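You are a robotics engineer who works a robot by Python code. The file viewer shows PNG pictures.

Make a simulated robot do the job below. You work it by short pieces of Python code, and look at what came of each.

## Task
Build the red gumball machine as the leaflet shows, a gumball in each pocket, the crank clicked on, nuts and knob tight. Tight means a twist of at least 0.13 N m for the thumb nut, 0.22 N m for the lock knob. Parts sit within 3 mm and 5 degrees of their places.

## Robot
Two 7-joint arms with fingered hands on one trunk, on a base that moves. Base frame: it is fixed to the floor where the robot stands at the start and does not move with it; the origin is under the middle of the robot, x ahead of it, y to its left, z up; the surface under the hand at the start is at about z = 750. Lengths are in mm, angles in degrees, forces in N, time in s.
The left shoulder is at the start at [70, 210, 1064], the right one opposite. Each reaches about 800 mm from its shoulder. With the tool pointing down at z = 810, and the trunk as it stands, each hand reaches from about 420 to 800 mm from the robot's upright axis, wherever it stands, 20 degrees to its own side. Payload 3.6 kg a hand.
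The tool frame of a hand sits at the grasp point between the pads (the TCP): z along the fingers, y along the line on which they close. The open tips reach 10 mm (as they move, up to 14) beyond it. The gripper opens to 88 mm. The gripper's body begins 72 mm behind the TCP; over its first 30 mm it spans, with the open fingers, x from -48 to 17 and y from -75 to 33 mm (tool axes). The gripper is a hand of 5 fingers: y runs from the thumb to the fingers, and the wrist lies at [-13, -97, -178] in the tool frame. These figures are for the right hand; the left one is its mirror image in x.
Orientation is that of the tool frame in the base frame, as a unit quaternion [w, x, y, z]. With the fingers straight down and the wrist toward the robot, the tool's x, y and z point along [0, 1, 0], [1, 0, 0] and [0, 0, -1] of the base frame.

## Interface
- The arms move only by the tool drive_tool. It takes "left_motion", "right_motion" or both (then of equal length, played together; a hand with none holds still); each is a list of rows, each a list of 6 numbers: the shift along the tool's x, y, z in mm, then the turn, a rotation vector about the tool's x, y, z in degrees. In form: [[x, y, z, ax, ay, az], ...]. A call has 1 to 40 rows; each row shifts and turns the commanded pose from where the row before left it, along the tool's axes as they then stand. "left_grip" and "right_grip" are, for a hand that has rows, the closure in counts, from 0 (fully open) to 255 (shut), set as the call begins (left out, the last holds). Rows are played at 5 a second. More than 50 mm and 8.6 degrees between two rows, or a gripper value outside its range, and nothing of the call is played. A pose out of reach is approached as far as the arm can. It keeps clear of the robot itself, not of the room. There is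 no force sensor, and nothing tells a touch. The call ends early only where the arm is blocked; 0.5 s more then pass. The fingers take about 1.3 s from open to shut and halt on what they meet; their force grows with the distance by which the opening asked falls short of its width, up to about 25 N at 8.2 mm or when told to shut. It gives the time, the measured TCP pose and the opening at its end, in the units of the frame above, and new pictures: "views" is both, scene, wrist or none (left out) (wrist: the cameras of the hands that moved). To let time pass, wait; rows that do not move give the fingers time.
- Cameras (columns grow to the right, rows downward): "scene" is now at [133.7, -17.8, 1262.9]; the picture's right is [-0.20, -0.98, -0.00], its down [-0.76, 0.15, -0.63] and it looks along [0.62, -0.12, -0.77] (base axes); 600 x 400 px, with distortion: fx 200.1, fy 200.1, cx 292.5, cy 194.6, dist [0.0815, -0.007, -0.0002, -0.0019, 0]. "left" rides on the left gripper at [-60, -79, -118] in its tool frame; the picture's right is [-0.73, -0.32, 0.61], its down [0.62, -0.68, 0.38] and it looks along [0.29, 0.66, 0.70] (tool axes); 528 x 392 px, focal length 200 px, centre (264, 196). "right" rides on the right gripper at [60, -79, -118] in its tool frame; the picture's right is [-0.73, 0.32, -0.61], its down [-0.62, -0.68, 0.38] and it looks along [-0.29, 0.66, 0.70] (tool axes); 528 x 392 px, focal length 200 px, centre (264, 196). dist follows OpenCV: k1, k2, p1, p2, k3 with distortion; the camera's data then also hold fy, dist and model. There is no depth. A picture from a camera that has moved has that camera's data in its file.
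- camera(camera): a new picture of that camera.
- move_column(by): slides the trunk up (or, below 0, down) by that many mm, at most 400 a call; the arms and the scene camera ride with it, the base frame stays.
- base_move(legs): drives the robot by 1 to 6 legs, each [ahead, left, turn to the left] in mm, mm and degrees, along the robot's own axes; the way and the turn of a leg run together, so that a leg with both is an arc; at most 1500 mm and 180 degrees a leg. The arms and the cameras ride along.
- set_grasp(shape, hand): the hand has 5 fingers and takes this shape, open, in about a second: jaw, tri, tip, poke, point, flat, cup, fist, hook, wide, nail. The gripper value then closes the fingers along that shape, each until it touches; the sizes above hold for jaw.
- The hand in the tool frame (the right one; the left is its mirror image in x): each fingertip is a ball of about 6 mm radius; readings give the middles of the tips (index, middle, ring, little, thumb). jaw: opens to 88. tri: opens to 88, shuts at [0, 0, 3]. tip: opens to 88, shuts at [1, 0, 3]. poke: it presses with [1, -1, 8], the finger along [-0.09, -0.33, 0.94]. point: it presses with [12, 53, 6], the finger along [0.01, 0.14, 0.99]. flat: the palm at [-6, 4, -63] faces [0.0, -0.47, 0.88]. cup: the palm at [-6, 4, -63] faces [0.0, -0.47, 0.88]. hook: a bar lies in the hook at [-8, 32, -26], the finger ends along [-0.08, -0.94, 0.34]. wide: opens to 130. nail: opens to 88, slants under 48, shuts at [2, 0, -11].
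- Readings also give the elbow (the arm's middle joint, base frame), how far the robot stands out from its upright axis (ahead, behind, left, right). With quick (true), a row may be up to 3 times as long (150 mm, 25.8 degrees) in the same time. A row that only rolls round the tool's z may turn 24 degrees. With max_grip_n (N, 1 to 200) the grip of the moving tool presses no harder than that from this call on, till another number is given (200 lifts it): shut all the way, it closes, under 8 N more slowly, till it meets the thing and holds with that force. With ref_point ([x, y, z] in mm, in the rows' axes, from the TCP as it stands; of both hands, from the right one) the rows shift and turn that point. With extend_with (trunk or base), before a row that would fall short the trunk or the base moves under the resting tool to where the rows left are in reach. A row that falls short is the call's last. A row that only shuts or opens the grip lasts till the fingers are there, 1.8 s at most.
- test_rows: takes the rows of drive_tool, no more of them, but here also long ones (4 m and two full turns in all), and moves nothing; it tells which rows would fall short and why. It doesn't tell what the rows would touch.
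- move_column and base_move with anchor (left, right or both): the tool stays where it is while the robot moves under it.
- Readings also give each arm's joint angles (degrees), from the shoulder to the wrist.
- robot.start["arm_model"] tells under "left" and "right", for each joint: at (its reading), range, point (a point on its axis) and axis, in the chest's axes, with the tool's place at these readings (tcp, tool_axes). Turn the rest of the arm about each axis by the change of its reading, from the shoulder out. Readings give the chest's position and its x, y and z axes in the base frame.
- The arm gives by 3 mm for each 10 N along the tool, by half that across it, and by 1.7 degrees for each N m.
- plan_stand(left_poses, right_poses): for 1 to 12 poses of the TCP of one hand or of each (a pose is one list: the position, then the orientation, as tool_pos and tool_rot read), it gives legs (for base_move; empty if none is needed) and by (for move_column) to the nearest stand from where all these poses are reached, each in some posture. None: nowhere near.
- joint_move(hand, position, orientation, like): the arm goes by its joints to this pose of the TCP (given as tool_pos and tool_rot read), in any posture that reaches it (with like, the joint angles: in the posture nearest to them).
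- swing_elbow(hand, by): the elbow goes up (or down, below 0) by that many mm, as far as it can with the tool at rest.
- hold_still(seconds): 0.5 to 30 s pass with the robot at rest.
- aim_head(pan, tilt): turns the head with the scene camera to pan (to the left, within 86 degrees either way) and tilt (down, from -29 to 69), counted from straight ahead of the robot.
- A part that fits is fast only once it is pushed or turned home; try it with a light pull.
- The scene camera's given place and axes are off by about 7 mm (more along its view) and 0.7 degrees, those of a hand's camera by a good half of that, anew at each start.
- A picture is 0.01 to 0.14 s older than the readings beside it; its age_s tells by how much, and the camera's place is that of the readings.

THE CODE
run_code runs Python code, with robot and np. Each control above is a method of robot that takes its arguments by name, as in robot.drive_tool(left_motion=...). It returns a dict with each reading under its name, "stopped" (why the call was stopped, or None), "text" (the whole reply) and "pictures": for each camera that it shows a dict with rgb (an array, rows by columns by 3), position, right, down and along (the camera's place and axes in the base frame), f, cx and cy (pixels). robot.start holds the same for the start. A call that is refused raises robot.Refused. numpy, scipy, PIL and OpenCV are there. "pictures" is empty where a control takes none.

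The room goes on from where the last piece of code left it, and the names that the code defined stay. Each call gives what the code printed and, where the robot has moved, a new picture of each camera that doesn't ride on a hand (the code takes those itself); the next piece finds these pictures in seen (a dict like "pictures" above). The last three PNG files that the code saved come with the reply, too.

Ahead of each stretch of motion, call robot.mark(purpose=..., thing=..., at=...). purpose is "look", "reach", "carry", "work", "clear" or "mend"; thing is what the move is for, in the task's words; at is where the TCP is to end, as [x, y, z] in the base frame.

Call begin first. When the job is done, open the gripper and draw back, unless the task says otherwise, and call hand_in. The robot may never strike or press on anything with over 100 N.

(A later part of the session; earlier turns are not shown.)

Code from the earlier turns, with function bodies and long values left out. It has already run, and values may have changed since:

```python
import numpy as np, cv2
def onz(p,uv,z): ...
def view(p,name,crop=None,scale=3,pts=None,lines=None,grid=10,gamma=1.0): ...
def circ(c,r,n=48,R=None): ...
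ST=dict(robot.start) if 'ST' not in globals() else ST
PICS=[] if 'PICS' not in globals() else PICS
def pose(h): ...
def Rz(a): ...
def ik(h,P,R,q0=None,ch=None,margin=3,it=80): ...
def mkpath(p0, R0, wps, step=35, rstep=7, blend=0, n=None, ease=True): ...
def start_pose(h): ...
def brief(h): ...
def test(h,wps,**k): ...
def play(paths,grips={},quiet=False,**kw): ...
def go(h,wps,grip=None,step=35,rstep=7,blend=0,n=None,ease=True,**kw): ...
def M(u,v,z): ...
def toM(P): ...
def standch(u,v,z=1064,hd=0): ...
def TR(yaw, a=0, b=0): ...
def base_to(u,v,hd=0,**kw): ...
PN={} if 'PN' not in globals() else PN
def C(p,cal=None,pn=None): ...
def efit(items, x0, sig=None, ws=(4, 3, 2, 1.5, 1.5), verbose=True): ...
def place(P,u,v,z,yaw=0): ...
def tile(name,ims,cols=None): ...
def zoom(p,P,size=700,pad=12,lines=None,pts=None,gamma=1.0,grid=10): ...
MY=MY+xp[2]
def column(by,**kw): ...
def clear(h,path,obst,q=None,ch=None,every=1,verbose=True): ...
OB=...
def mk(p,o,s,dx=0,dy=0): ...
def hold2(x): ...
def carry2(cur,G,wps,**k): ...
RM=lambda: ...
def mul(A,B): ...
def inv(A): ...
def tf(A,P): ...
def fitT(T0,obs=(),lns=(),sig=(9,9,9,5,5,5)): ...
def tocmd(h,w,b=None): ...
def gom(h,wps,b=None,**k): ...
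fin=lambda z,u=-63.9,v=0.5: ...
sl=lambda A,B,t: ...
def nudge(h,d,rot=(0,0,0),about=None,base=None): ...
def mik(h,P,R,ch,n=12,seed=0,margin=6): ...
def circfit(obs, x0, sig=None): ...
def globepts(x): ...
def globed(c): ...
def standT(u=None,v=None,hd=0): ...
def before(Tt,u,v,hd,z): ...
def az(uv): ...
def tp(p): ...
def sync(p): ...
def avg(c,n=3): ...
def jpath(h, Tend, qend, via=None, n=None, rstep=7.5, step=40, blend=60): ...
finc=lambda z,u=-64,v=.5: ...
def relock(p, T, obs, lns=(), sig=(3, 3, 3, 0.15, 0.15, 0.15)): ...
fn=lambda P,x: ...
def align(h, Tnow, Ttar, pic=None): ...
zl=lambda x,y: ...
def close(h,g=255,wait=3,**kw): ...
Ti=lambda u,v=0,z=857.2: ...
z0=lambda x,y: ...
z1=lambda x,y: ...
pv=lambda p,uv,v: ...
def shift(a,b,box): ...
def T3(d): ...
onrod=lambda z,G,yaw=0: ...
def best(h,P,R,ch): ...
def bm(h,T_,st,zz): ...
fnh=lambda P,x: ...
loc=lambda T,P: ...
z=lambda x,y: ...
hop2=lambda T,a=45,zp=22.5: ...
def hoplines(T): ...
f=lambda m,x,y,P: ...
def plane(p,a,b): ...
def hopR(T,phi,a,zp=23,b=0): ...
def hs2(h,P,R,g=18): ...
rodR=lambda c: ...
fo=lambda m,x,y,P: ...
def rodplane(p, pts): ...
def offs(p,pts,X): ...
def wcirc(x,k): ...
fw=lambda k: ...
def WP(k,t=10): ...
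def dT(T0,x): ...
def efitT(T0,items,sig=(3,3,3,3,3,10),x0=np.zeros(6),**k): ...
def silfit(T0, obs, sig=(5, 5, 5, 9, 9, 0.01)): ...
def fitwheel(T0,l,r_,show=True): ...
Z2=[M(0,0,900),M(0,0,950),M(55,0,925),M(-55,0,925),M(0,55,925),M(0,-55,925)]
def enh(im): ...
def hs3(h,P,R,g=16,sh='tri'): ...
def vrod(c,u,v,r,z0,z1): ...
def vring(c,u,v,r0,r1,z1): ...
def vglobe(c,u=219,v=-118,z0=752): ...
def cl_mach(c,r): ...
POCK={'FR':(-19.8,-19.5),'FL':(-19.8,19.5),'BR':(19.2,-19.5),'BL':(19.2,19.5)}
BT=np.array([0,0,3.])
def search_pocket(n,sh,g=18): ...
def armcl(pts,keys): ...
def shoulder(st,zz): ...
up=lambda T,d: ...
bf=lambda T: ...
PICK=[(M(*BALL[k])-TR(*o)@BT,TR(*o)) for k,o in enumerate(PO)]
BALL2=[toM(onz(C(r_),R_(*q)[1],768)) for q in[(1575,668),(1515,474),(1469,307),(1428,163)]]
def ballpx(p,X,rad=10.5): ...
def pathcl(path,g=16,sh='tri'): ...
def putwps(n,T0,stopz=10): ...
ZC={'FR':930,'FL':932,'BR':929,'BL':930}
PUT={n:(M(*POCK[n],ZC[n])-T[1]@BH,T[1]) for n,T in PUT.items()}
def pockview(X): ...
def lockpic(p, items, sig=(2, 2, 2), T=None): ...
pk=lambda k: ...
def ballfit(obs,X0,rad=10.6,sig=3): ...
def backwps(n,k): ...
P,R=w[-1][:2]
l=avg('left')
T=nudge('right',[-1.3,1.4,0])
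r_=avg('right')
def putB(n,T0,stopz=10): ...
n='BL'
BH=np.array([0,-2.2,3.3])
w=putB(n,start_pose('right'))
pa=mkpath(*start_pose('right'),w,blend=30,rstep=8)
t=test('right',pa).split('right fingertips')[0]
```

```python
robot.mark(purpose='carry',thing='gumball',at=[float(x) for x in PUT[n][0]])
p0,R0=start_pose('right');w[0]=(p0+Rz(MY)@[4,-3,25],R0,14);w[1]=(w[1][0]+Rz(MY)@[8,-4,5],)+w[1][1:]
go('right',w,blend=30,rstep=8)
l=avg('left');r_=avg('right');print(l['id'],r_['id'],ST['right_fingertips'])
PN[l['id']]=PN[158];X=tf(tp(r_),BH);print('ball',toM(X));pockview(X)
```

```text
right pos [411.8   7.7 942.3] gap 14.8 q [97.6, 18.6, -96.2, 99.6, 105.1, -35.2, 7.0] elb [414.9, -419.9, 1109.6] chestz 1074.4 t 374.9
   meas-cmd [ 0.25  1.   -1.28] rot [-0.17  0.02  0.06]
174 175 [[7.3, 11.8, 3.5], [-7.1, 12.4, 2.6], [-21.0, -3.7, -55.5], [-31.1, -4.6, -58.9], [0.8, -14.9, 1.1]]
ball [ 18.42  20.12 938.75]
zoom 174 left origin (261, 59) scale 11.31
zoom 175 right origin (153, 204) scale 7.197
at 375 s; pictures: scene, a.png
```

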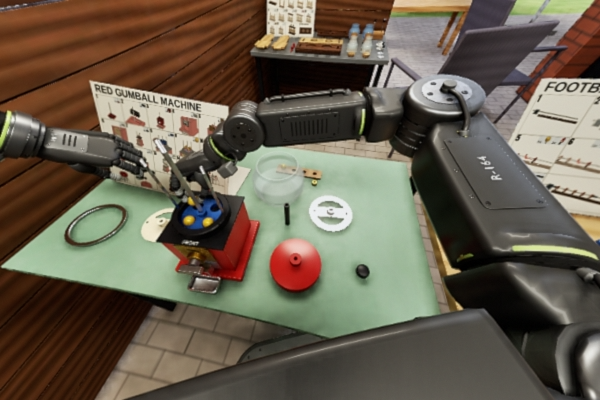

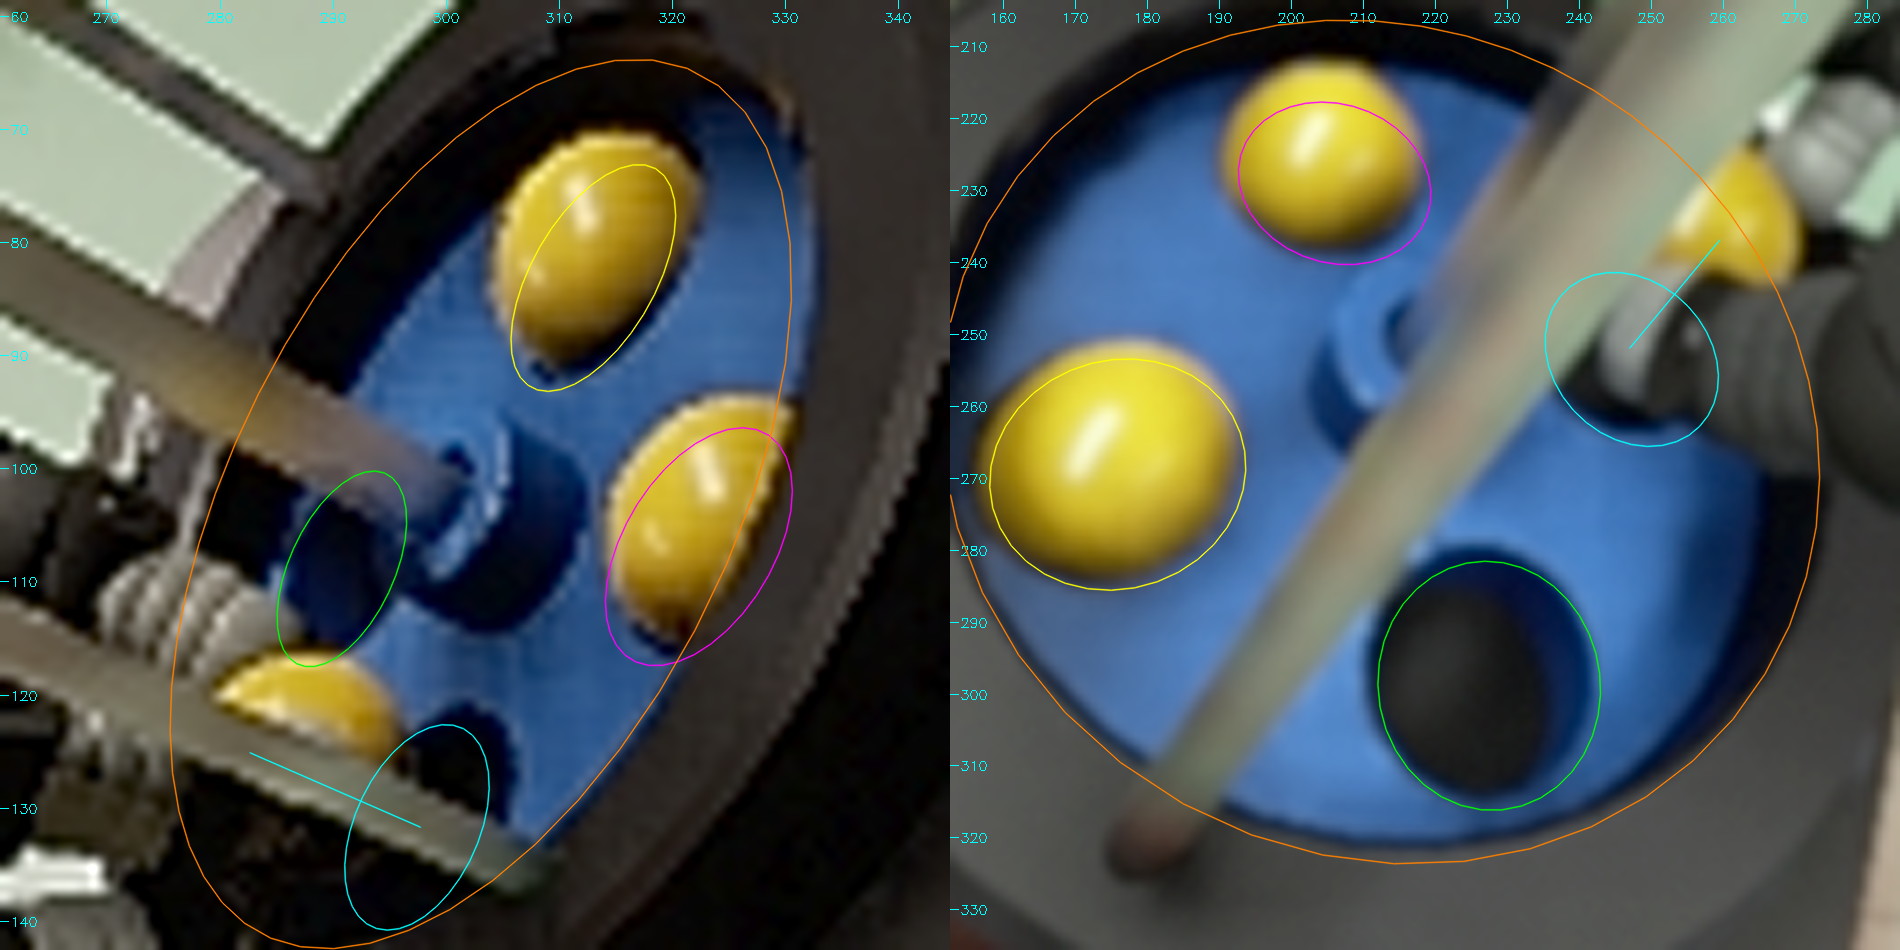

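```python
go('right',[nudge('right',[0,0,-7.5])+(4,)])
robot.mark(purpose='clear',thing='gumball',at=[float(x) for x in PUT['BL'][0]+Rz(MY)@[45,-10,38]])
play({'right':[start_pose('right')]*2},{'right':172})
l=avg('left');r_=avg('right');print(l['id'],r_['id'],ST['right_fingertips'])
PN[l['id']]=PN[158];pockview(M(*POCK['BL'],916))
k=3;R=PICK[k][1];P=M(*BALL2[k])-R@BT+[0,0,1.5]+Rz(MY)@[-1.5,0.3,0]
p0,R0=start_pose('right')
w=[(p0+[0,0,10],R0,8),(p0+Rz(MY)@[24,0,40],R0,18),(M(120,-35,975),R0,30),(M(345,-130,922),sl(R0,R,.8),42),(P+Rz(MY)@[7,-4,30],R,28),(P,R,10)]
pa=mkpath(p0,R0,w,blend=30,rstep=8)
pathcl(pa[1:],21);clear('right',pa,{k:OB[k] for k in('globe','sleeve','block','tab2','leaf')});t=test('right',pa).split('right fingertips')[0];print(t)
```

```text
right pos [411.2   8.4 936.2] gap 14.4 q [97.0, 18.5, -96.5, 99.6, 104.4, -34.7, 6.9] elb [414.9, -420.6, 1108.5] chestz 1074.5 t 376.4
   meas-cmd [-0.35  1.7   0.12] rot [-0.05 -0.    0.16]
right pos [411.7   8.7 936.1] gap 27.4 q [97.0, 18.6, -96.5, 99.6, 104.4, -34.6, 6.9] elb [414.9, -420.6, 1108.5] chestz 1074.5 t 378.4
   meas-cmd [0.15 2.   0.02] rot [0.05 0.   0.03]
176 177 [[7.8, 19.4, 4.6], [-7.3, 21.1, 3.0], [-21.0, -6.1, -47.3], [-29.1, -6.7, -51.8], [0.3, -21.1, 2.2]]
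zoom 176 left origin (261, 59) scale 11.31
zoom 177 right origin (151, 200) scale 6.985
21 {'rod': (11, 0), 'rodL': (7, 0), 'rodR': (12, 0), 'cup': (12, 0), 'left': (48, 0), 'globe': (11, 20), 'sleeve': (138, 6), 'hop': (30, 0)}
right rows 22 ikerr 0.3 {'globe': (3, 20, 'hand4'), 'sleeve': (129, 7, 'hand3'), 'block': (134, 20, 'fore'), 'tab2': (114, 21, 'fore'), 'leaf': (45, 8, 'hand2')} q [ 62  28 -73  49 135 -32 -32]
every row is in reach
at 379 s; pictures: scene, a.png
```

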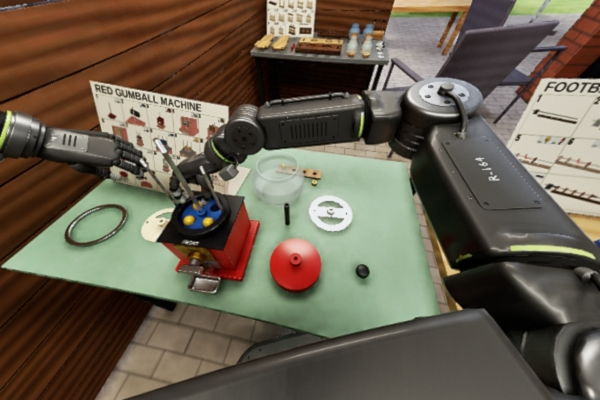

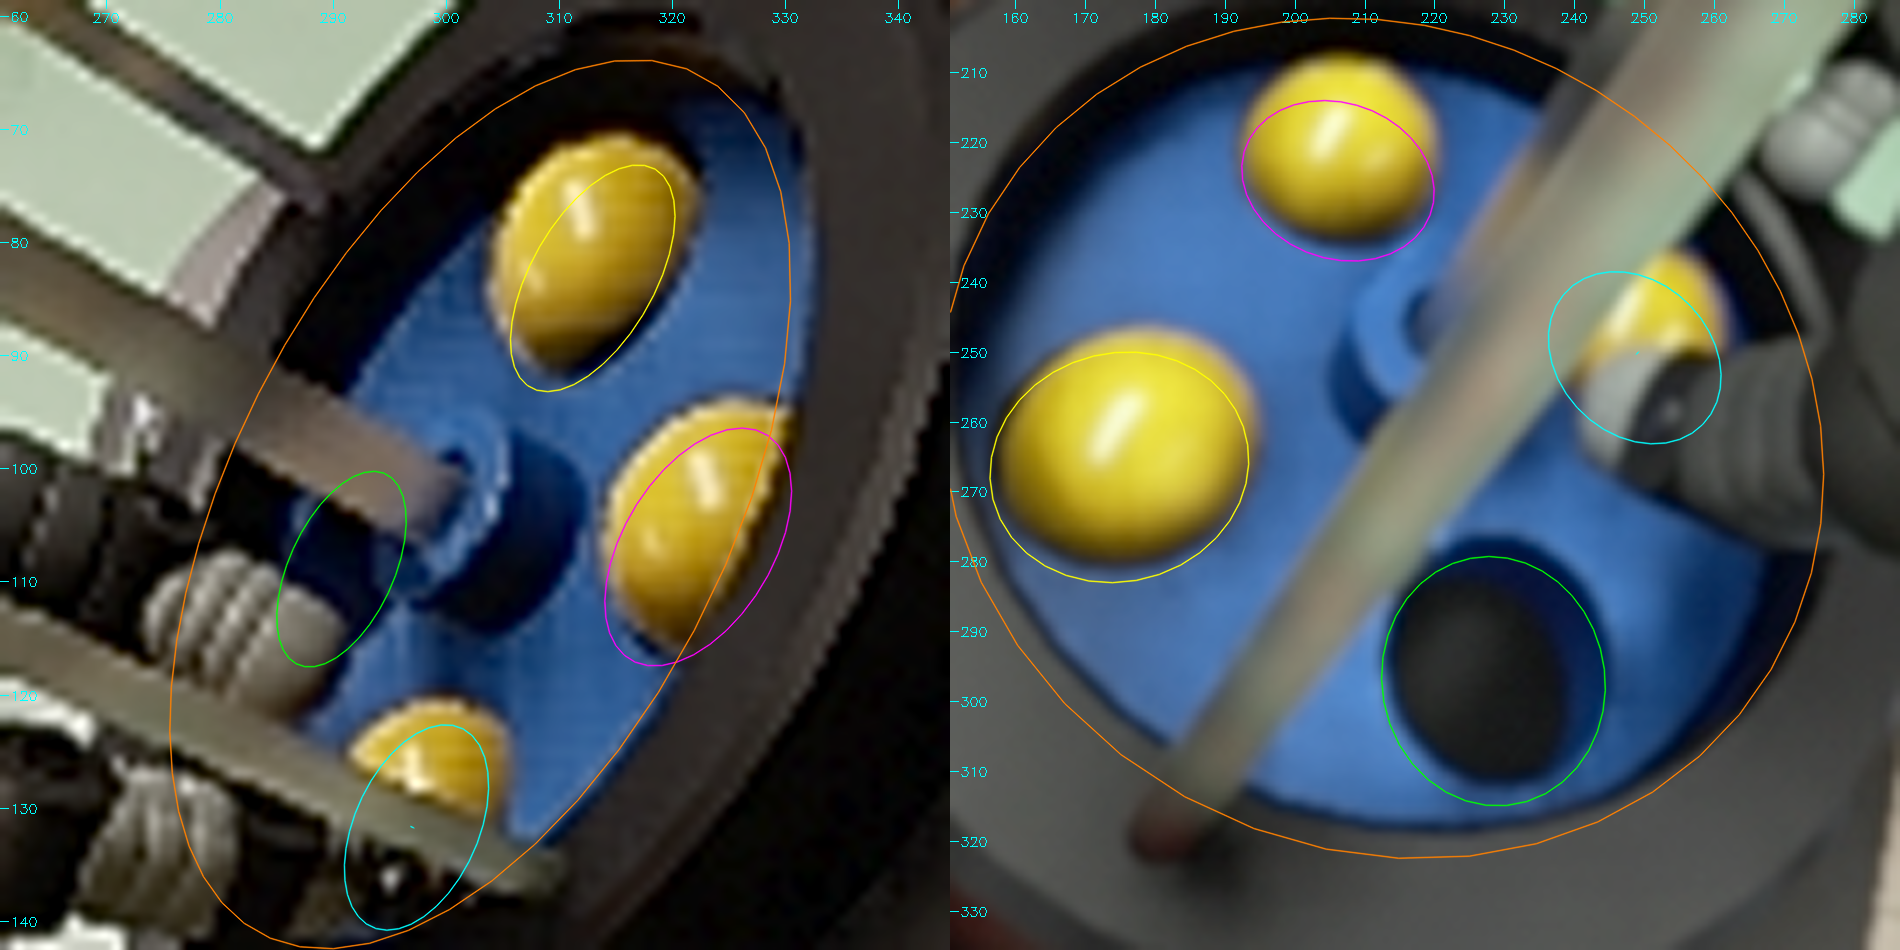

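```python
R=TR(57,40,-17);P=M(*BALL2[3])-R@BT+[0,0,1.5]+Rz(MY)@[-1.8,0.3,0]
w=[(p0+[0,0,10],R0,8),(p0+Rz(MY)@[24,0,40],R0,18),(M(120,-35,975),R0,30),(M(345,-130,922),sl(R0,R,.8),42),(P+Rz(MY)@[7,-4,30],R,28),(P,R,10)]
pa=mkpath(p0,R0,w,blend=30,rstep=8)
pathcl(pa[1:],21);clear('right',pa,{k:OB[k] for k in('globe','sleeve','block','tab2','leaf')});t=test('right',pa).split('right fingertips')[0];print(t)
assert t.startswith('every')
robot.mark(purpose='reach',thing='gumball',at=[float(x) for x in P])
play({'right':pa},{'right':172})
l=avg('left');r_=avg('right');print(l['id'],r_['id'],ST['right_fingertips'],toM(ST['right_elbow']))
PN[l['id']]=PN[158]
tile('a.png',[view(C(r_),None,(170,160,310,300),6.3,gamma=.8,pts=[tf(tp(r_),BT)]),zoom(l,Z2,880,6,gamma=.7)])
```

```text
21 {'rod': (11, 0), 'rodL': (7, 0), 'rodR': (12, 0), 'cup': (12, 0), 'left': (48, 0), 'globe': (17, 17), 'sleeve': (138, 6), 'hop': (30, 0)}
right rows 22 ikerr 0.3 {'globe': (8, 17, 'hand3'), 'sleeve': (129, 7, 'hand3'), 'block': (174, 17, 'upper'), 'tab2': (155, 20, 'fore'), 'leaf': (44, 8, 'hand2')} q [ 66  19 -73  29 139 -50 -43]
every row is in reach

right pos [ 695.4 -185.7  772.4] gap 26.8 q [65.7, 18.9, -72.0, 29.7, 137.6, -49.7, -41.6] elb [394.4, -426.8, 962.0] chestz 1076.1 t 383.8
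   meas-cmd [ 1.16 -1.15  0.7 ] rot [-0.32  0.07  0.06]
178 179 [[7.8, 19.4, 4.6], [-6.8, 19.5, 2.9], [-21.0, -6.1, -47.3], [-29.1, -6.7, -51.8], [1.2, -20.1, 3.0]] [  82.21 -409.17  962.  ]
zoom 178 left origin (258, 55) scale 9.565
at 384 s; pictures: scene, a.png
```

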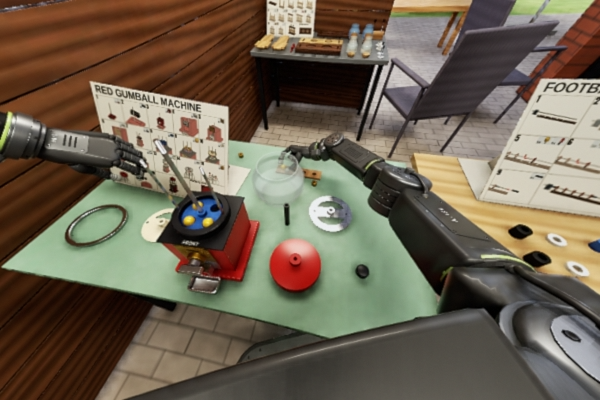

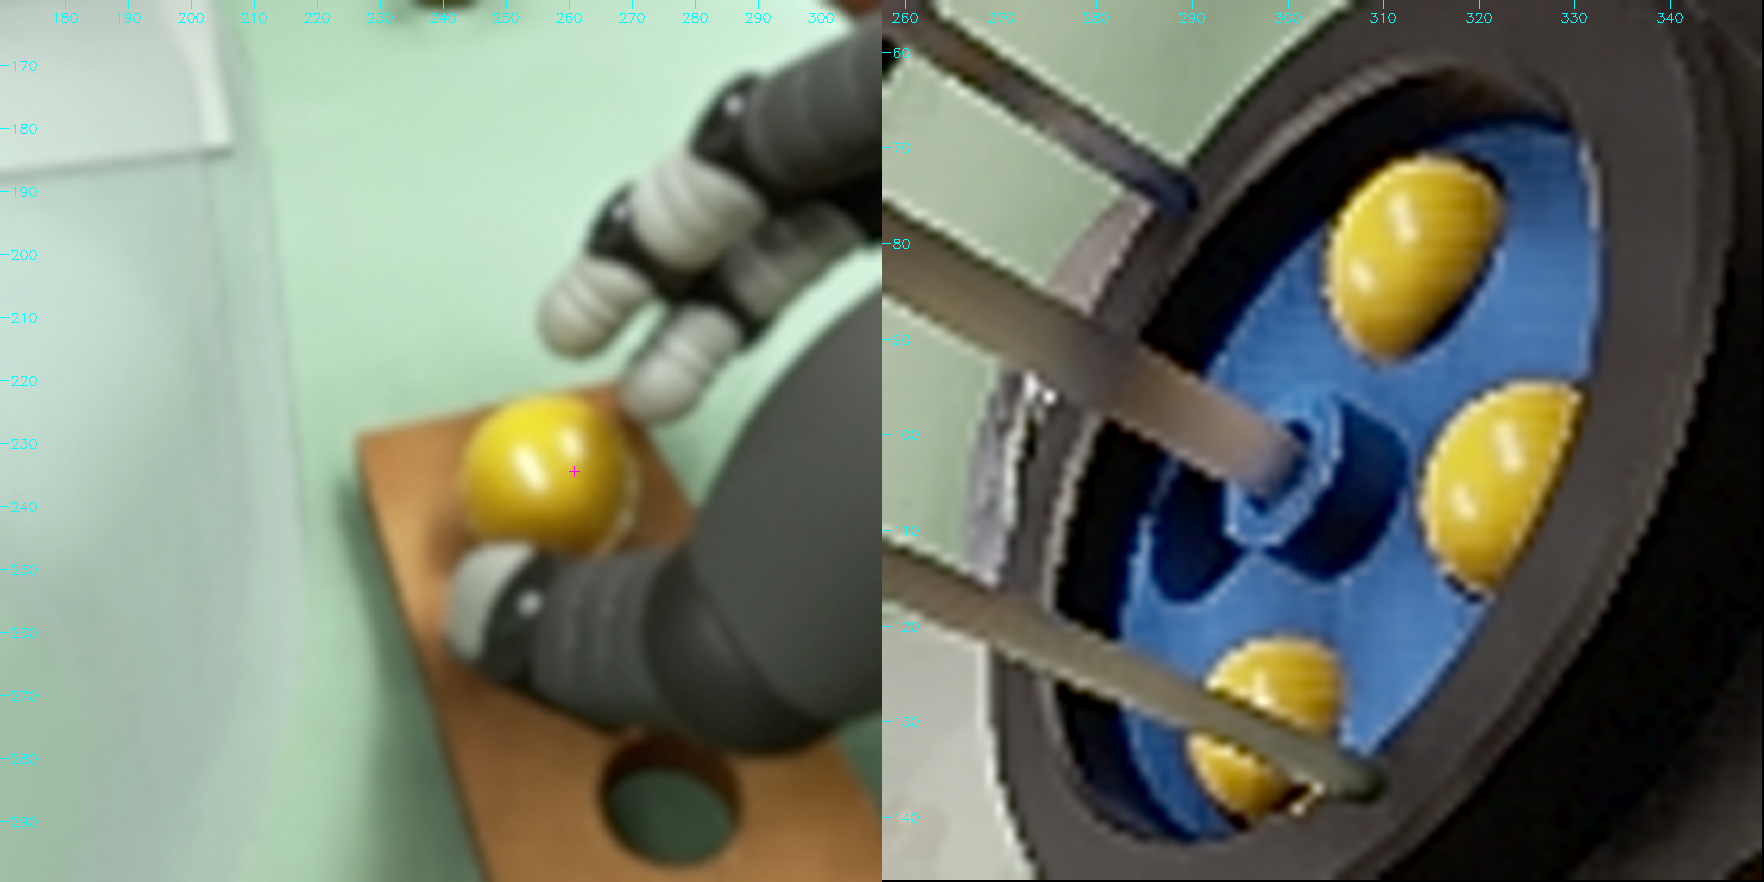

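```python
p0,R0=start_pose('right');T=(p0+R0@np.array([0.75,-0.1,0.65])*2.6,R0);print(Rz(-MY)@(T[0]-p0));play({'right':[T,T]},quiet=True)
close('right',wait=1)
r_=avg('right');print(ballpx(r_,tf(tp(r_),BH)))
tips=np.array(ST['right_fingertips']);assert 10<ST['right_finger_gap']<20
n='BR';PUT[n]=(M(*POCK[n],ZC[n])-PUT[n][1]@BH+Rz(MY)@[0,-1,0],PUT[n][1])
w=putB(n,start_pose('right'));p0,R0=start_pose('right')
w[0]=(p0+Rz(MY)@[6,-3,25],R0,14);w[1]=(w[1][0]+Rz(MY)@[10,-8,5],)+w[1][1:]
pa=mkpath(p0,R0,w,blend=30,rstep=8)
pathcl(pa);clear('right',pa,{k:OB[k] for k in('globe','sleeve','block','tab2','leaf')});t=test('right',pa).split('right fingertips')[0];print(t)
assert t.startswith('every')
robot.mark(purpose='carry',thing='gumball',at=[float(x) for x in PUT[n][0]])
play({'right':pa})
l=avg('left');r_=avg('right');print(l['id'],r_['id'],ST['right_fingertips'])
PN[l['id']]=PN[158];X=tf(tp(r_),BH);print('ball',toM(X));pockview(X)
```

```text
[-2.03  1.61 -0.04]
right pos [ 693.8 -182.6  771.7] gap 16.1 q [65.3, 19.7, -72.2, 31.9, 137.3, -48.5, -40.8] elb [391.6, -429.0, 960.8] chestz 1076.0 t 387.1
   meas-cmd [ 1.26 -0.01  0.05] rot [-0.32  0.07  0.06]
[[7.1, 12.3, 3.4], [-7.2, 13.0, 2.6], [-20.9, -5.2, -54.2], [-30.5, -6.3, -59.0], [1.0, -15.3, 1.2]]
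(array([259.45, 236.86]), array([255.49, 231.88]), np.float64(13.905929656043678), np.float64(11.026984017500345))
20 {'rod': (8, 19), 'rodL': (44, 19), 'rodR': (12, 19), 'cup': (9, 18), 'left': (87, 17), 'globe': (16, 1), 'sleeve': (133, 12), 'hop': (25, 19)}
right rows 20 ikerr 0.2 {'globe': (5, 2, 'hand3'), 'sleeve': (125, 11, 'hand3'), 'block': (176, 2, 'upper'), 'tab2': (154, 0, 'fore'), 'leaf': (61, 10, 'hand0')} q [ 99  22 -97  99 114 -46  27]
every row is in reach

right pos [406.9 -30.7 940. ] gap 14.1 q [100.0, 21.8, -98.7, 98.9, 115.4, -44.2, 26.6] elb [413.1, -438.8, 1120.8] chestz 1076.1 t 392.2
   meas-cmd [-0.09  1.02 -1.51] rot [ 0.02  0.25 -0.14]
181 182 [[7.6, 10.6, 3.7], [-7.1, 12.5, 2.4], [-21.7, -3.7, -55.1], [-31.2, -4.9, -59.3], [1.0, -15.3, 1.2]]
ball [ 20.22 -18.85 937.66]
zoom 181 left origin (261, 59) scale 11.31
zoom 182 right origin (172, 165) scale 7.422
at 392 s; pictures: scene, a.png
```

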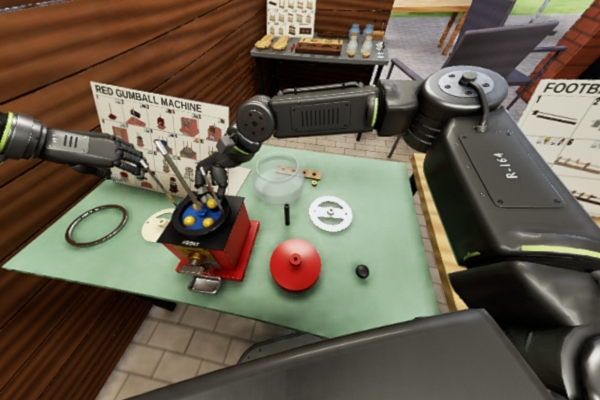

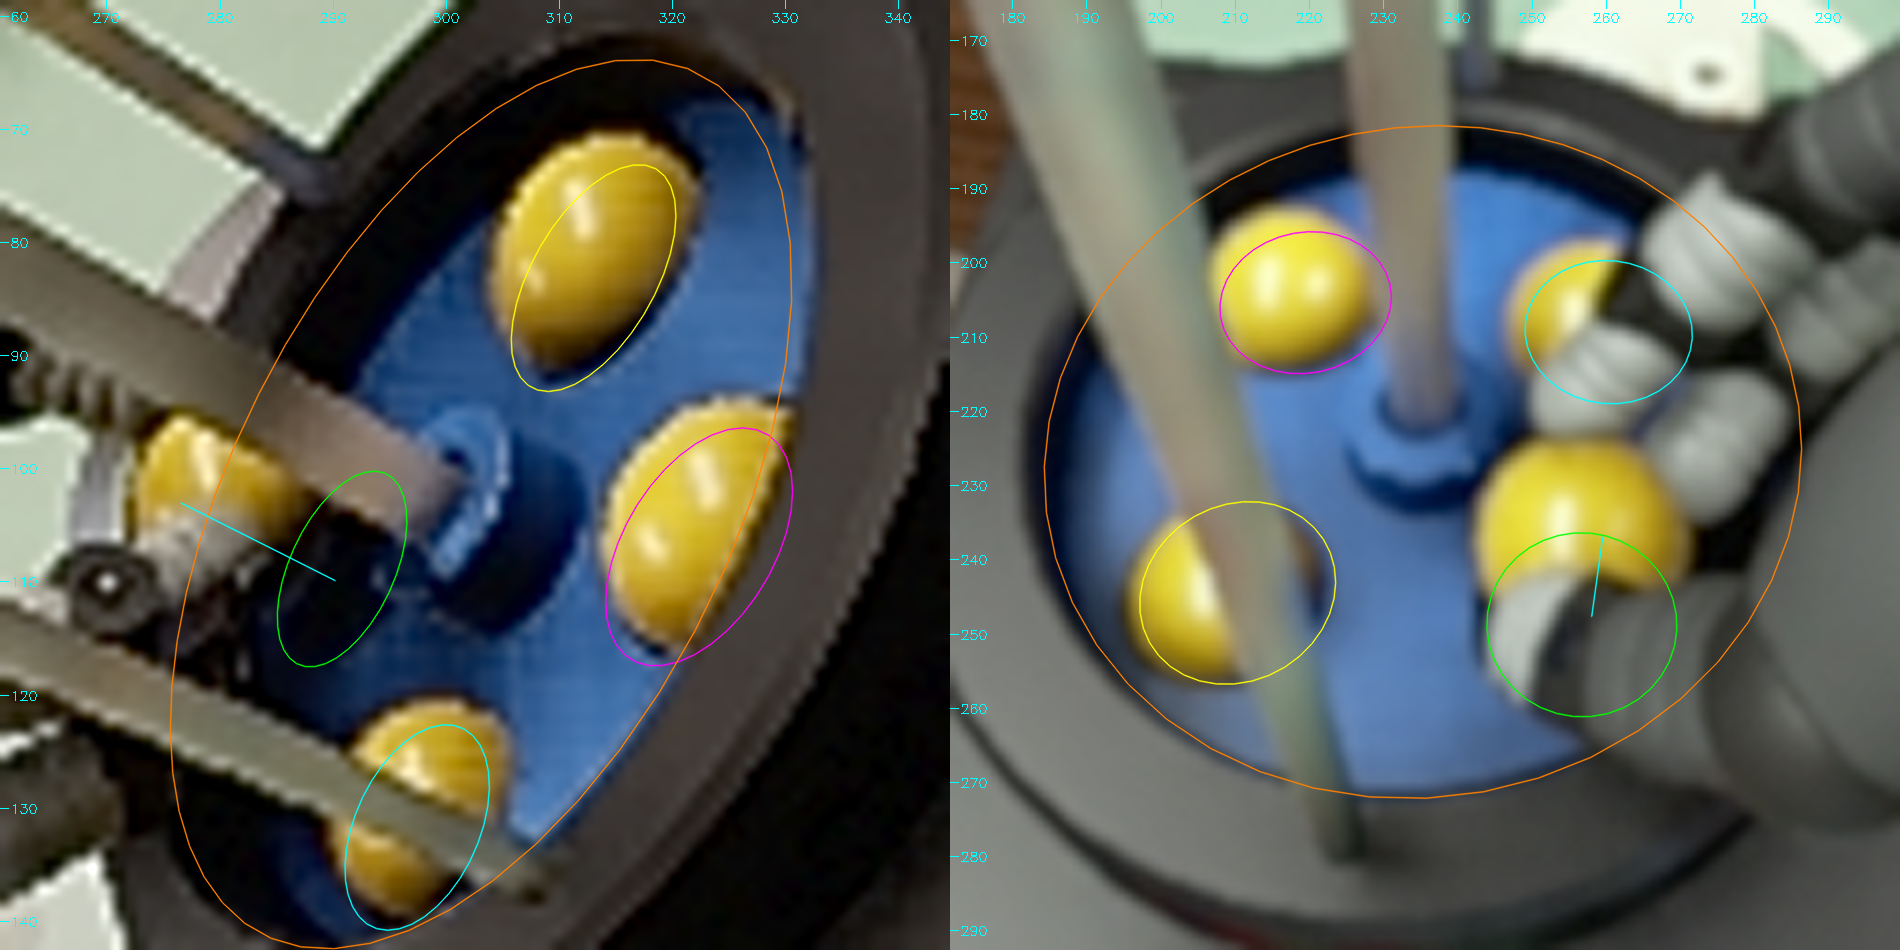

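```python
go('right',[nudge('right',[0,0,-7.5])+(4,)])
RRo=TR(108,-30);PRo=M(81,-105,1060)
robot.mark(purpose='clear',thing='gumball',at=[float(x) for x in PRo])
play({'right':[start_pose('right')]*2},{'right':172})
l=avg('left');r_=avg('right');print(l['id'],r_['id'],ST['right_fingertips'])
PN[l['id']]=PN[158];pockview(M(*POCK['BR'],916))
p0,R0=start_pose('right')
w=[(p0+[0,0,10],R0,8),(p0+Rz(MY)@[26,-2,40],R0,18),(M(85,-70,1020),sl(R0,RRo,.3),30),(PRo,RRo,30)]
pa=mkpath(p0,R0,w,blend=30,rstep=8)
pathcl(pa[1:],21);clear('right',pa,{k:OB[k] for k in('globe','sleeve','rod','rodR','leaf')});print(test('right',pa).split('right fingertips')[0])
Zp=[M(48+a_,195+b_,z_) for a_,b_,z_ in[(-60,0,752),(60,0,752),(0,60,752),(0,-60,752),(0,0,775)]]
tile('b.png',[zoom(l,Zp,950,8,gamma=1.3),zoom(PICS[98],Zp,950,8,gamma=1.3)])
```

```text
right pos [408.1 -31.6 933.2] gap 14.1 q [99.3, 21.9, -99.1, 99.1, 114.7, -43.6, 26.6] elb [413.5, -436.7, 1122.2] chestz 1076.1 t 393.3
   meas-cmd [ 1.11  0.12 -0.81] rot [ 0.02  0.25 -0.14]
right pos [406.  -31.3 934. ] gap 28.3 q [99.2, 21.8, -99.1, 99.1, 114.7, -43.6, 26.5] elb [413.5, -436.7, 1122.2] chestz 1075.9 t 394.7
   meas-cmd [-0.99  0.42 -0.01] rot [ 0.13  0.09 -0.04]
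183 184 [[7.0, 20.0, 3.5], [-6.8, 20.0, 1.3], [-20.8, -5.3, -49.4], [-30.8, -7.3, -54.5], [0.3, -20.7, 2.5]]
zoom 183 left origin (262, 60) scale 11.31
zoom 184 right origin (174, 160) scale 7.308
13 {'rod': (11, 0), 'rodL': (42, 0), 'rodR': (11, 0), 'cup': (8, 0), 'left': (83, 0), 'globe': (131, 0), 'sleeve': (142, 0), 'hop': (27, 0)}
right rows 14 ikerr 0.1 {'globe': (122, 0, 'hand7'), 'sleeve': (134, 0, 'hand3'), 'rod': (19, 0, 'hand0'), 'rodR': (1, 0, 'hand3'), 'leaf': (123, 3, 'hand2')} q [118  38 -92 120  92 -52  -9]
every row is in reach

zoom 183 left origin (351, 230) scale 8.636
zoom 98 left origin (402, 228) scale 5.864
at 395 s; pictures: scene, a.png, b.png
```

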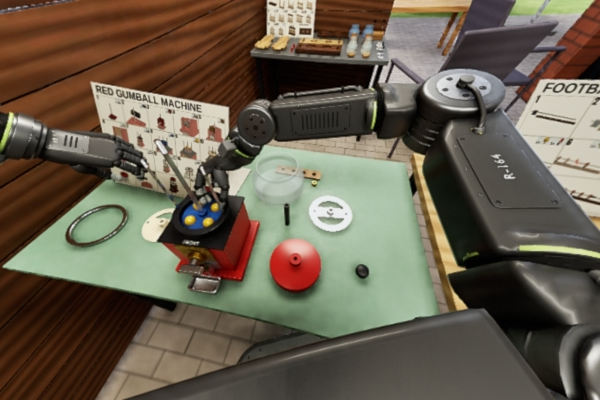

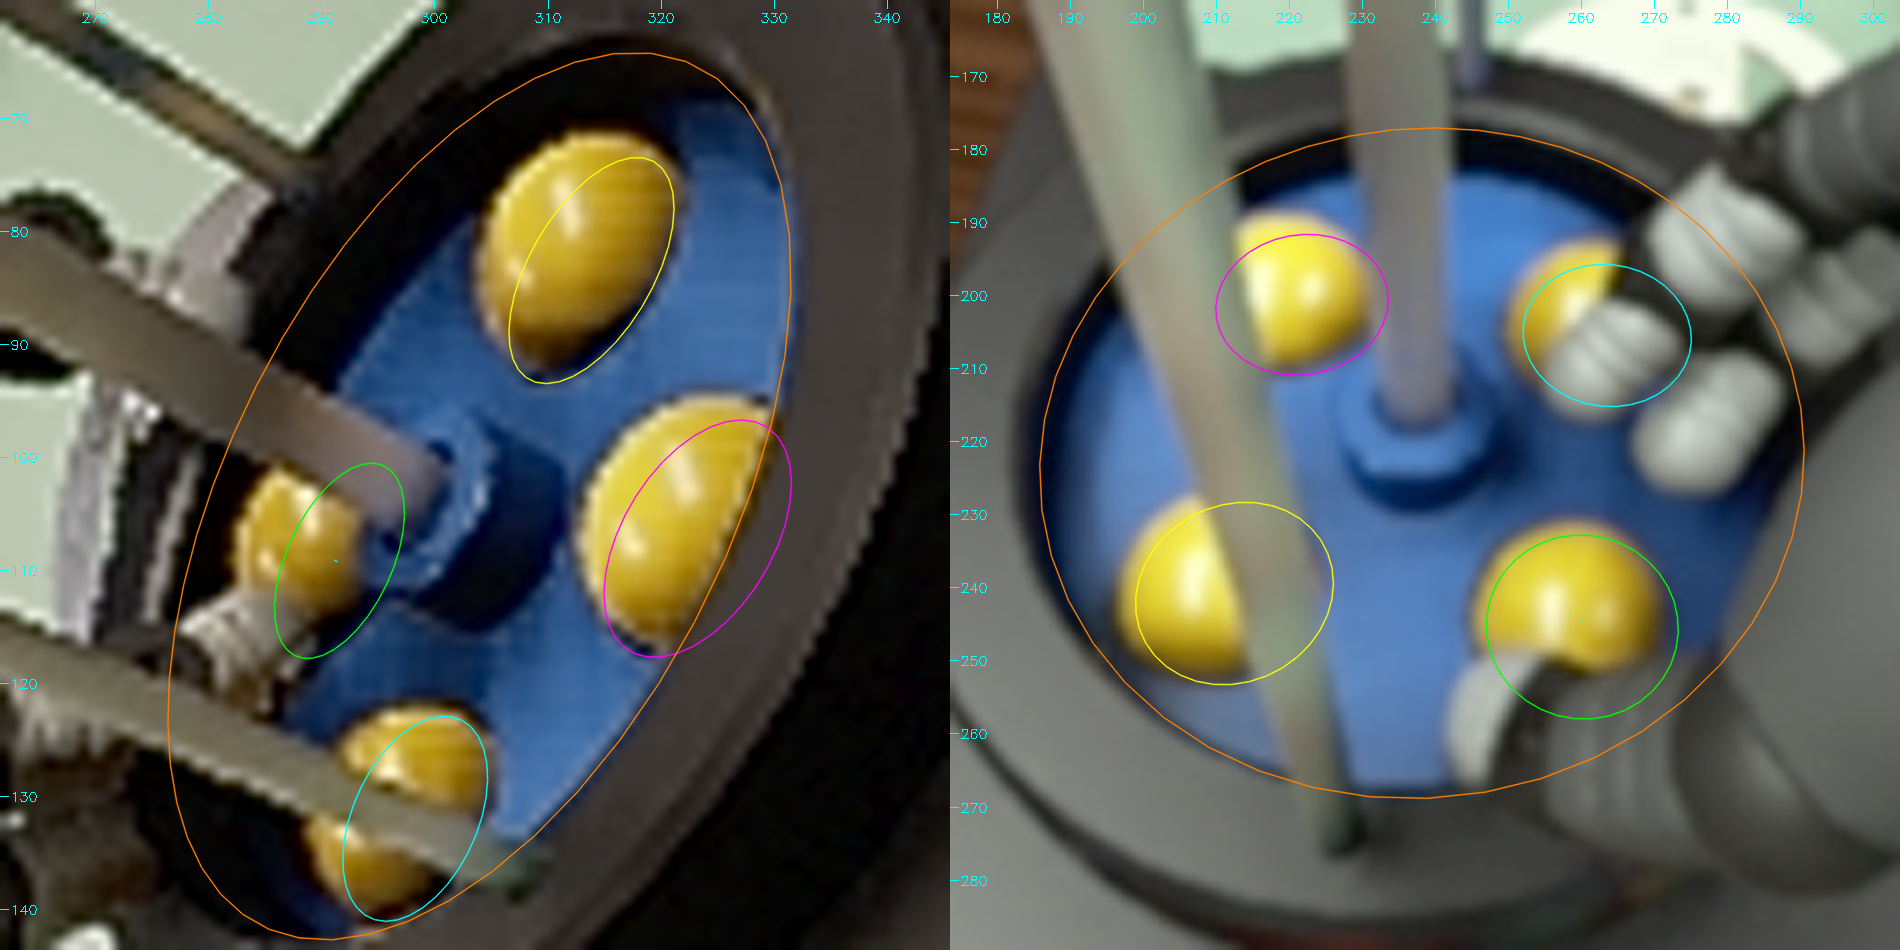

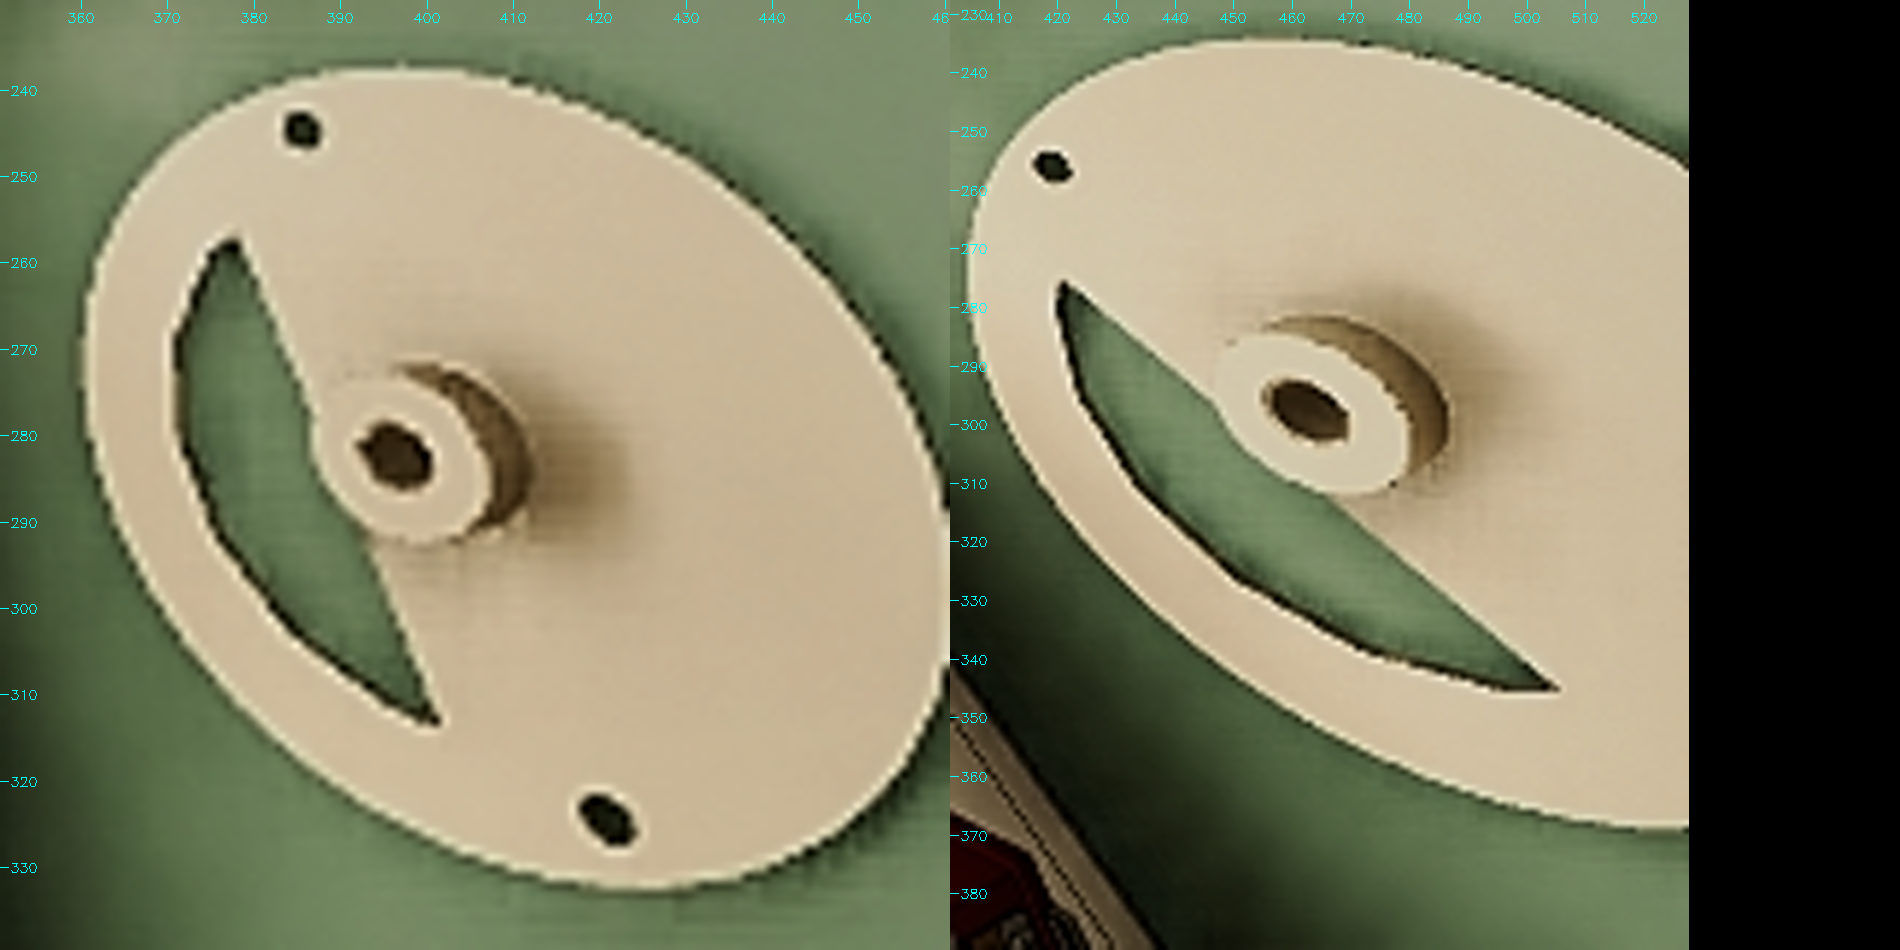

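```python
A1=mk(l,(351,230),8.636);A2=mk(PICS[98],(402,228),5.864,950,0);PN.pop(l['id'],None)
for m,pts_ in((A1,[(302,130),(607,819),(236,238),(440,724)]),(A2,[(1052,166),(1062,282),(1558,688)])):
    print(np.round([toM(onz(C(PICS[m(0,0)[0]]),m(*q)[1],754.7)) for q in pts_],1))
for z_ in(764,767,770):print(z_,toM(onz(C(l),A1(396,457)[1],z_)),toM(onz(C(PICS[98]),A2(1305,411)[1],z_)))
def pcirc(x,k):
    u,v,yaw,R,hh,rh,rb,rs,ds=x
    c={'rim':circ([0,0,3],R,120),'hub':circ([0,0,3+hh],rh,40),'hub0':circ([0,0,3],rh,40),'bore':circ([0,0,3+hh],rb,24),'L':circ([0,ds,3],rs,20),'R':circ([0,-ds,3],rs,20)}[k]
    return place(c,u,v,751.7,yaw)
xp=efit([(l,(lambda x,k=k:pcirc(x,k)),'line','rgb',0) for k in('rim','bore','L','R')]+[(l,lambda x:pcirc(x,'hub0')[12:28],'line','gray',0)],[48,195,-5,56,12,11,4.7,3.2,49],sig=[9,9,9,3,4,2,2,2,2])
tile('b.png',[zoom(l,Zp,950,8,gamma=1.3,lines=[pcirc(xp,k) for k in('rim','hub','hub0','bore','L','R')])])
play({'right':pa})
```

```text
[[ 44.6 147.1 754.7]
 [ 41.9 245.6 754.7]
 [ 61.8 161.  754.7]
 [ 59.4 233.5 754.7]]
[[ 44.5 145.9 754.7]
 [ 62.1 159.4 754.7]
 [ 59.2 232.6 754.7]]
764 [ 46.16 196.83 764.  ] [ 46.23 194.82 764.  ]
767 [ 44.78 196.73 767.  ] [ 44.79 195.05 767.  ]
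770 [ 43.4  196.63 770.  ] [ 43.34 195.28 770.  ]
fit [ 43.37 196.48   1.55  57.32  14.98   8.42   4.58   2.97  49.27] sd [0.15 0.13 0.34 0.12 0.86 0.8  0.26 0.2  0.28] n,med [(121, 0.08), (25, 0.09), (21, 0.1), (21, 0.08), (10, 1.06)]
zoom 183 left origin (350, 229) scale 8.636
right pos [ 449.6 -127.9 1059.2] gap 28.5 q [117.4, 38.4, -91.3, 120.2, 91.5, -52.6, -8.1] elb [363.3, -527.0, 1196.2] chestz 1075.7 t 398.0
   meas-cmd [ 0.18 -0.25 -0.8 ] rot [0.   0.14 0.13]
at 398 s; pictures: scene, b.png
```

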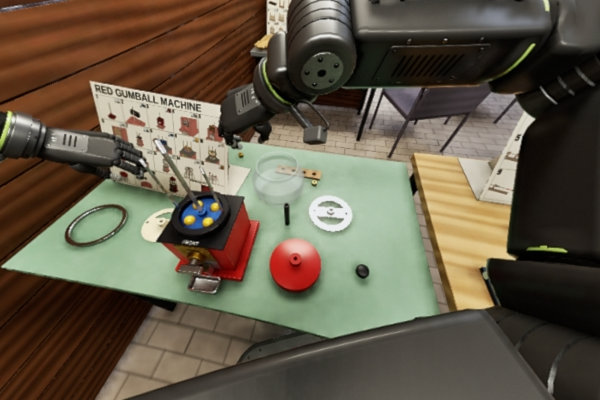

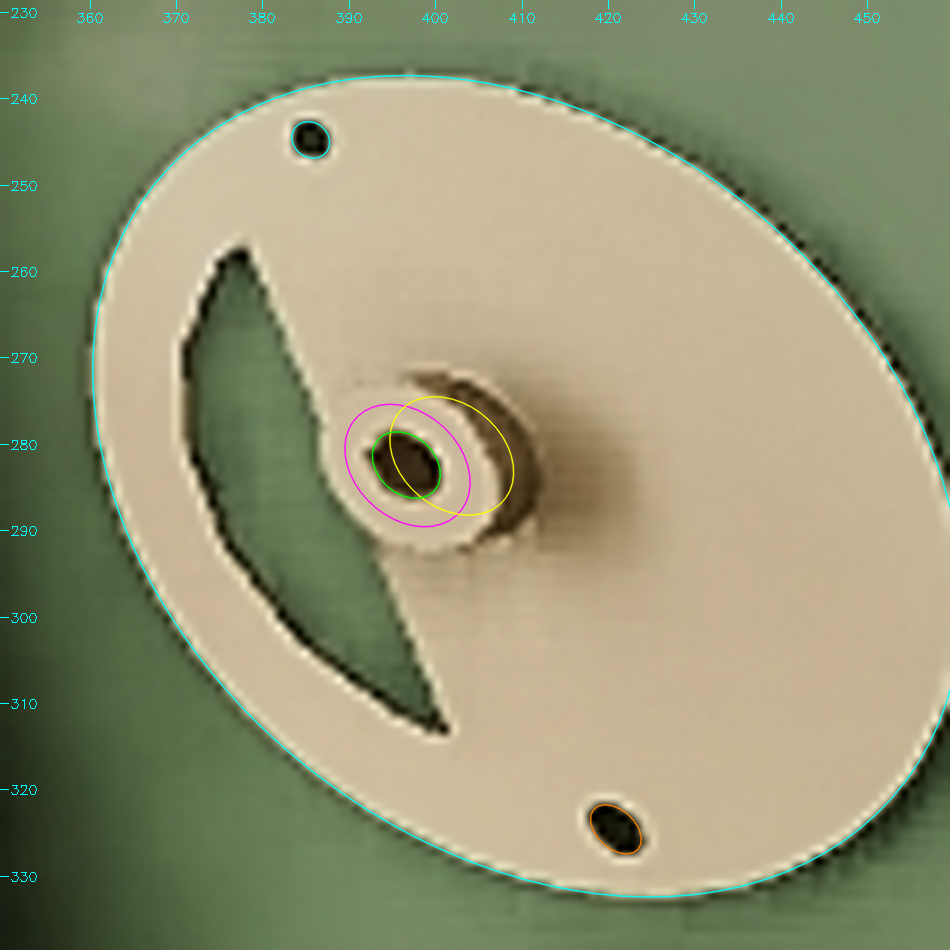

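```python
st=(-505,0,0);zz=1290
Rp=TR(-88.5,55);TIPL=np.array([-.5,0,3.]);Pp=M(43.4,196.2,763)-Rp@TIPL
print('pick',bm('left',(Pp,Rp),st,zz),[bm('left',(M(0,0,z_),TR(-90,55)),st,zz) for z_ in(1135,1070,940)],'obs',bm('right',(PRo,RRo),st,zz))
o=best('left',Pp,Rp,standch(st[0],st[1],zz,0));print(np.round(o[1]),np.round(toM(o[2][3])))
robot.mark(purpose='reach',thing='brush plate',at=[float(x) for x in Pp])
column(zz-ST['chest position'][2],anchor='both')
base_to(*st,anchor='both')
for h in('left','right'):print(brief(h),toM(pose(h)[0]),toM(ST[h+'_elbow']))
```

```text
pick  22 [' 18', ' 21', ' 22'] obs  22
[ 25.  36. -61.  64. -14.  14. -11.] [-314.  373. 1058.]
chest [10.4, -201.5, 1293.1] None
base at [-433.27 -139.68    0.  ] 10.048997960224382 None [545.0, 267.0, 513.0, 470.0]
left pos [443.9 126.2 980.3] gap 25.9 q [113.1, 49.6, -148.1, 108.5, -58.0, 7.4, 116.3] elb [216.8, 358.9, 1348.0] chestz 1287.0 t 405.5 [ 28.67 143.46 980.3 ] [-237.52  330.18 1348.  ]
right pos [ 449.5 -130.2 1060. ] gap 28.5 q [104.0, 42.1, -119.9, 111.8, 87.5, -21.2, -37.7] elb [244.4, -468.4, 1332.3] chestz 1287.0 t 405.5 [  81.55 -107.49 1060.  ] [ -57.52 -477.77 1332.3 ]
at 406 s; pictures: scene
```

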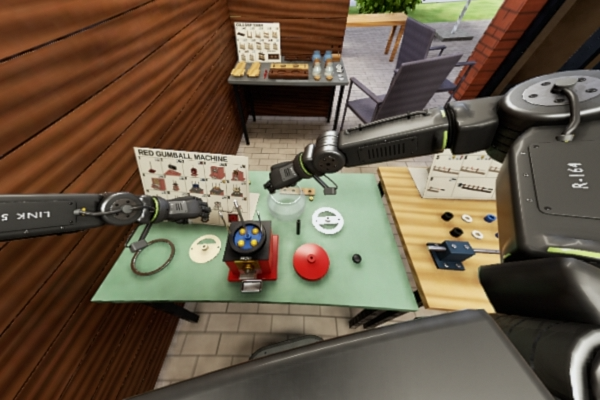

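```python
q=np.array(ST['left_joint angles']);P,R=pose('left')
# the self-motion of the left arm, to see where the elbow would go
for q3 in(-140,-125,-110,-95,-80):
    best_=None
    for q5 in(-90,0,90):
        q0=q.copy();q0[2]=q3;q0[4]=q5;q0[6]=q[6]+q[4]-q5;q0[5]=-10 if q5>0 else 10
        qq,e,pts_=ik('left',P,R,q0)
        if e<1: print(q3,np.round(qq),np.round(toM(pts_[3])))
```

```text
-140 [ 107.   54. -138.  108.  -77.   14.  131.] [-251.  348. 1321.]
-140 [ 111.   51. -144.  108.  -67.   10.  124.] [-242.  340. 1336.]
-140 [ 107.   54. -138.  108.  103.  -14.  -49.] [-251.  348. 1321.]
-125 [ 103.   56. -133.  108.  -81.   17.  133.] [-257.  352. 1310.]
-125 [ 111.   51. -144.  108.  -67.   10.  124.] [-242.  340. 1336.]
-125 [ 103.   56. -133.  108.   99.  -17.  -47.] [-257.  352. 1310.]
-110 [  98.   58. -126.  108.  -84.   20.  134.] [-265.  357. 1295.]
-110 [ 110.   51. -144.  108.  -67.   10.  124.] [-242.  340. 1336.]
-110 [  98.   58. -126.  108.   96.  -20.  -46.] [-264.  357. 1295.]
-95 [  92.   60. -118.  108.  -88.   24.  135.] [-272.  360. 1280.]
-95 [ 110.   51. -144.  108.  -67.   10.  124.] [-242.  340. 1336.]
-95 [  92.   60. -118.  108.   92.  -24.  -45.] [-272.  360. 1280.]
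-80 [  85.   62. -109.  108.  -90.   28.  135.] [-280.  363. 1262.]
-80 [ 110.   51. -144.  108.  -67.   10.  124.] [-242.  340. 1336.]
-80 [  85.   62. -109.  108.   90.  -28.  -45.] [-280.  363. 1262.]
at 406 s; pictures: none, as the robot has not moved
```

```python
Ppre=Pp+Rz(MY)@[-18,0,62]
w=[(M(25,190,930),sl(pose('left')[1],Rp,.5)),(Ppre,Rp)]
pa=mkpath(*start_pose('left'),w,blend=40)
clear('left',pa,{k:OB[k] for k in('rodL','leaf','wall','hop','body','table')});t=test('left',pa).split('left fingertips')[0];print(t);assert t.startswith('every')
play({'left':pa});print(toM(ST['left_elbow']))
```

```text
left rows 8 ikerr 0.2 {'rodL': (57, 0, 'hand6'), 'leaf': (124, 7, 'hand1'), 'wall': (108, 3, 'fore'), 'hop': (72, 1, 'hand0'), 'body': (78, 1, 'hand0'), 'table': (62, 7, 'hand0')} q [ 18  53 -52  81 -36  25  10]
every row is in reach

left pos [448.4 180.8 827.9] gap 25.9 q [18.8, 54.0, -53.9, 81.0, -32.9, 24.3, 7.8] elb [94.9, 373.1, 1106.2] chestz 1287.0 t 407.8
   meas-cmd [0.11 1.82 0.77] rot [-0.02 -0.18  0.23]
[-359.95  321.61 1106.2 ]
at 408 s; pictures: scene
```

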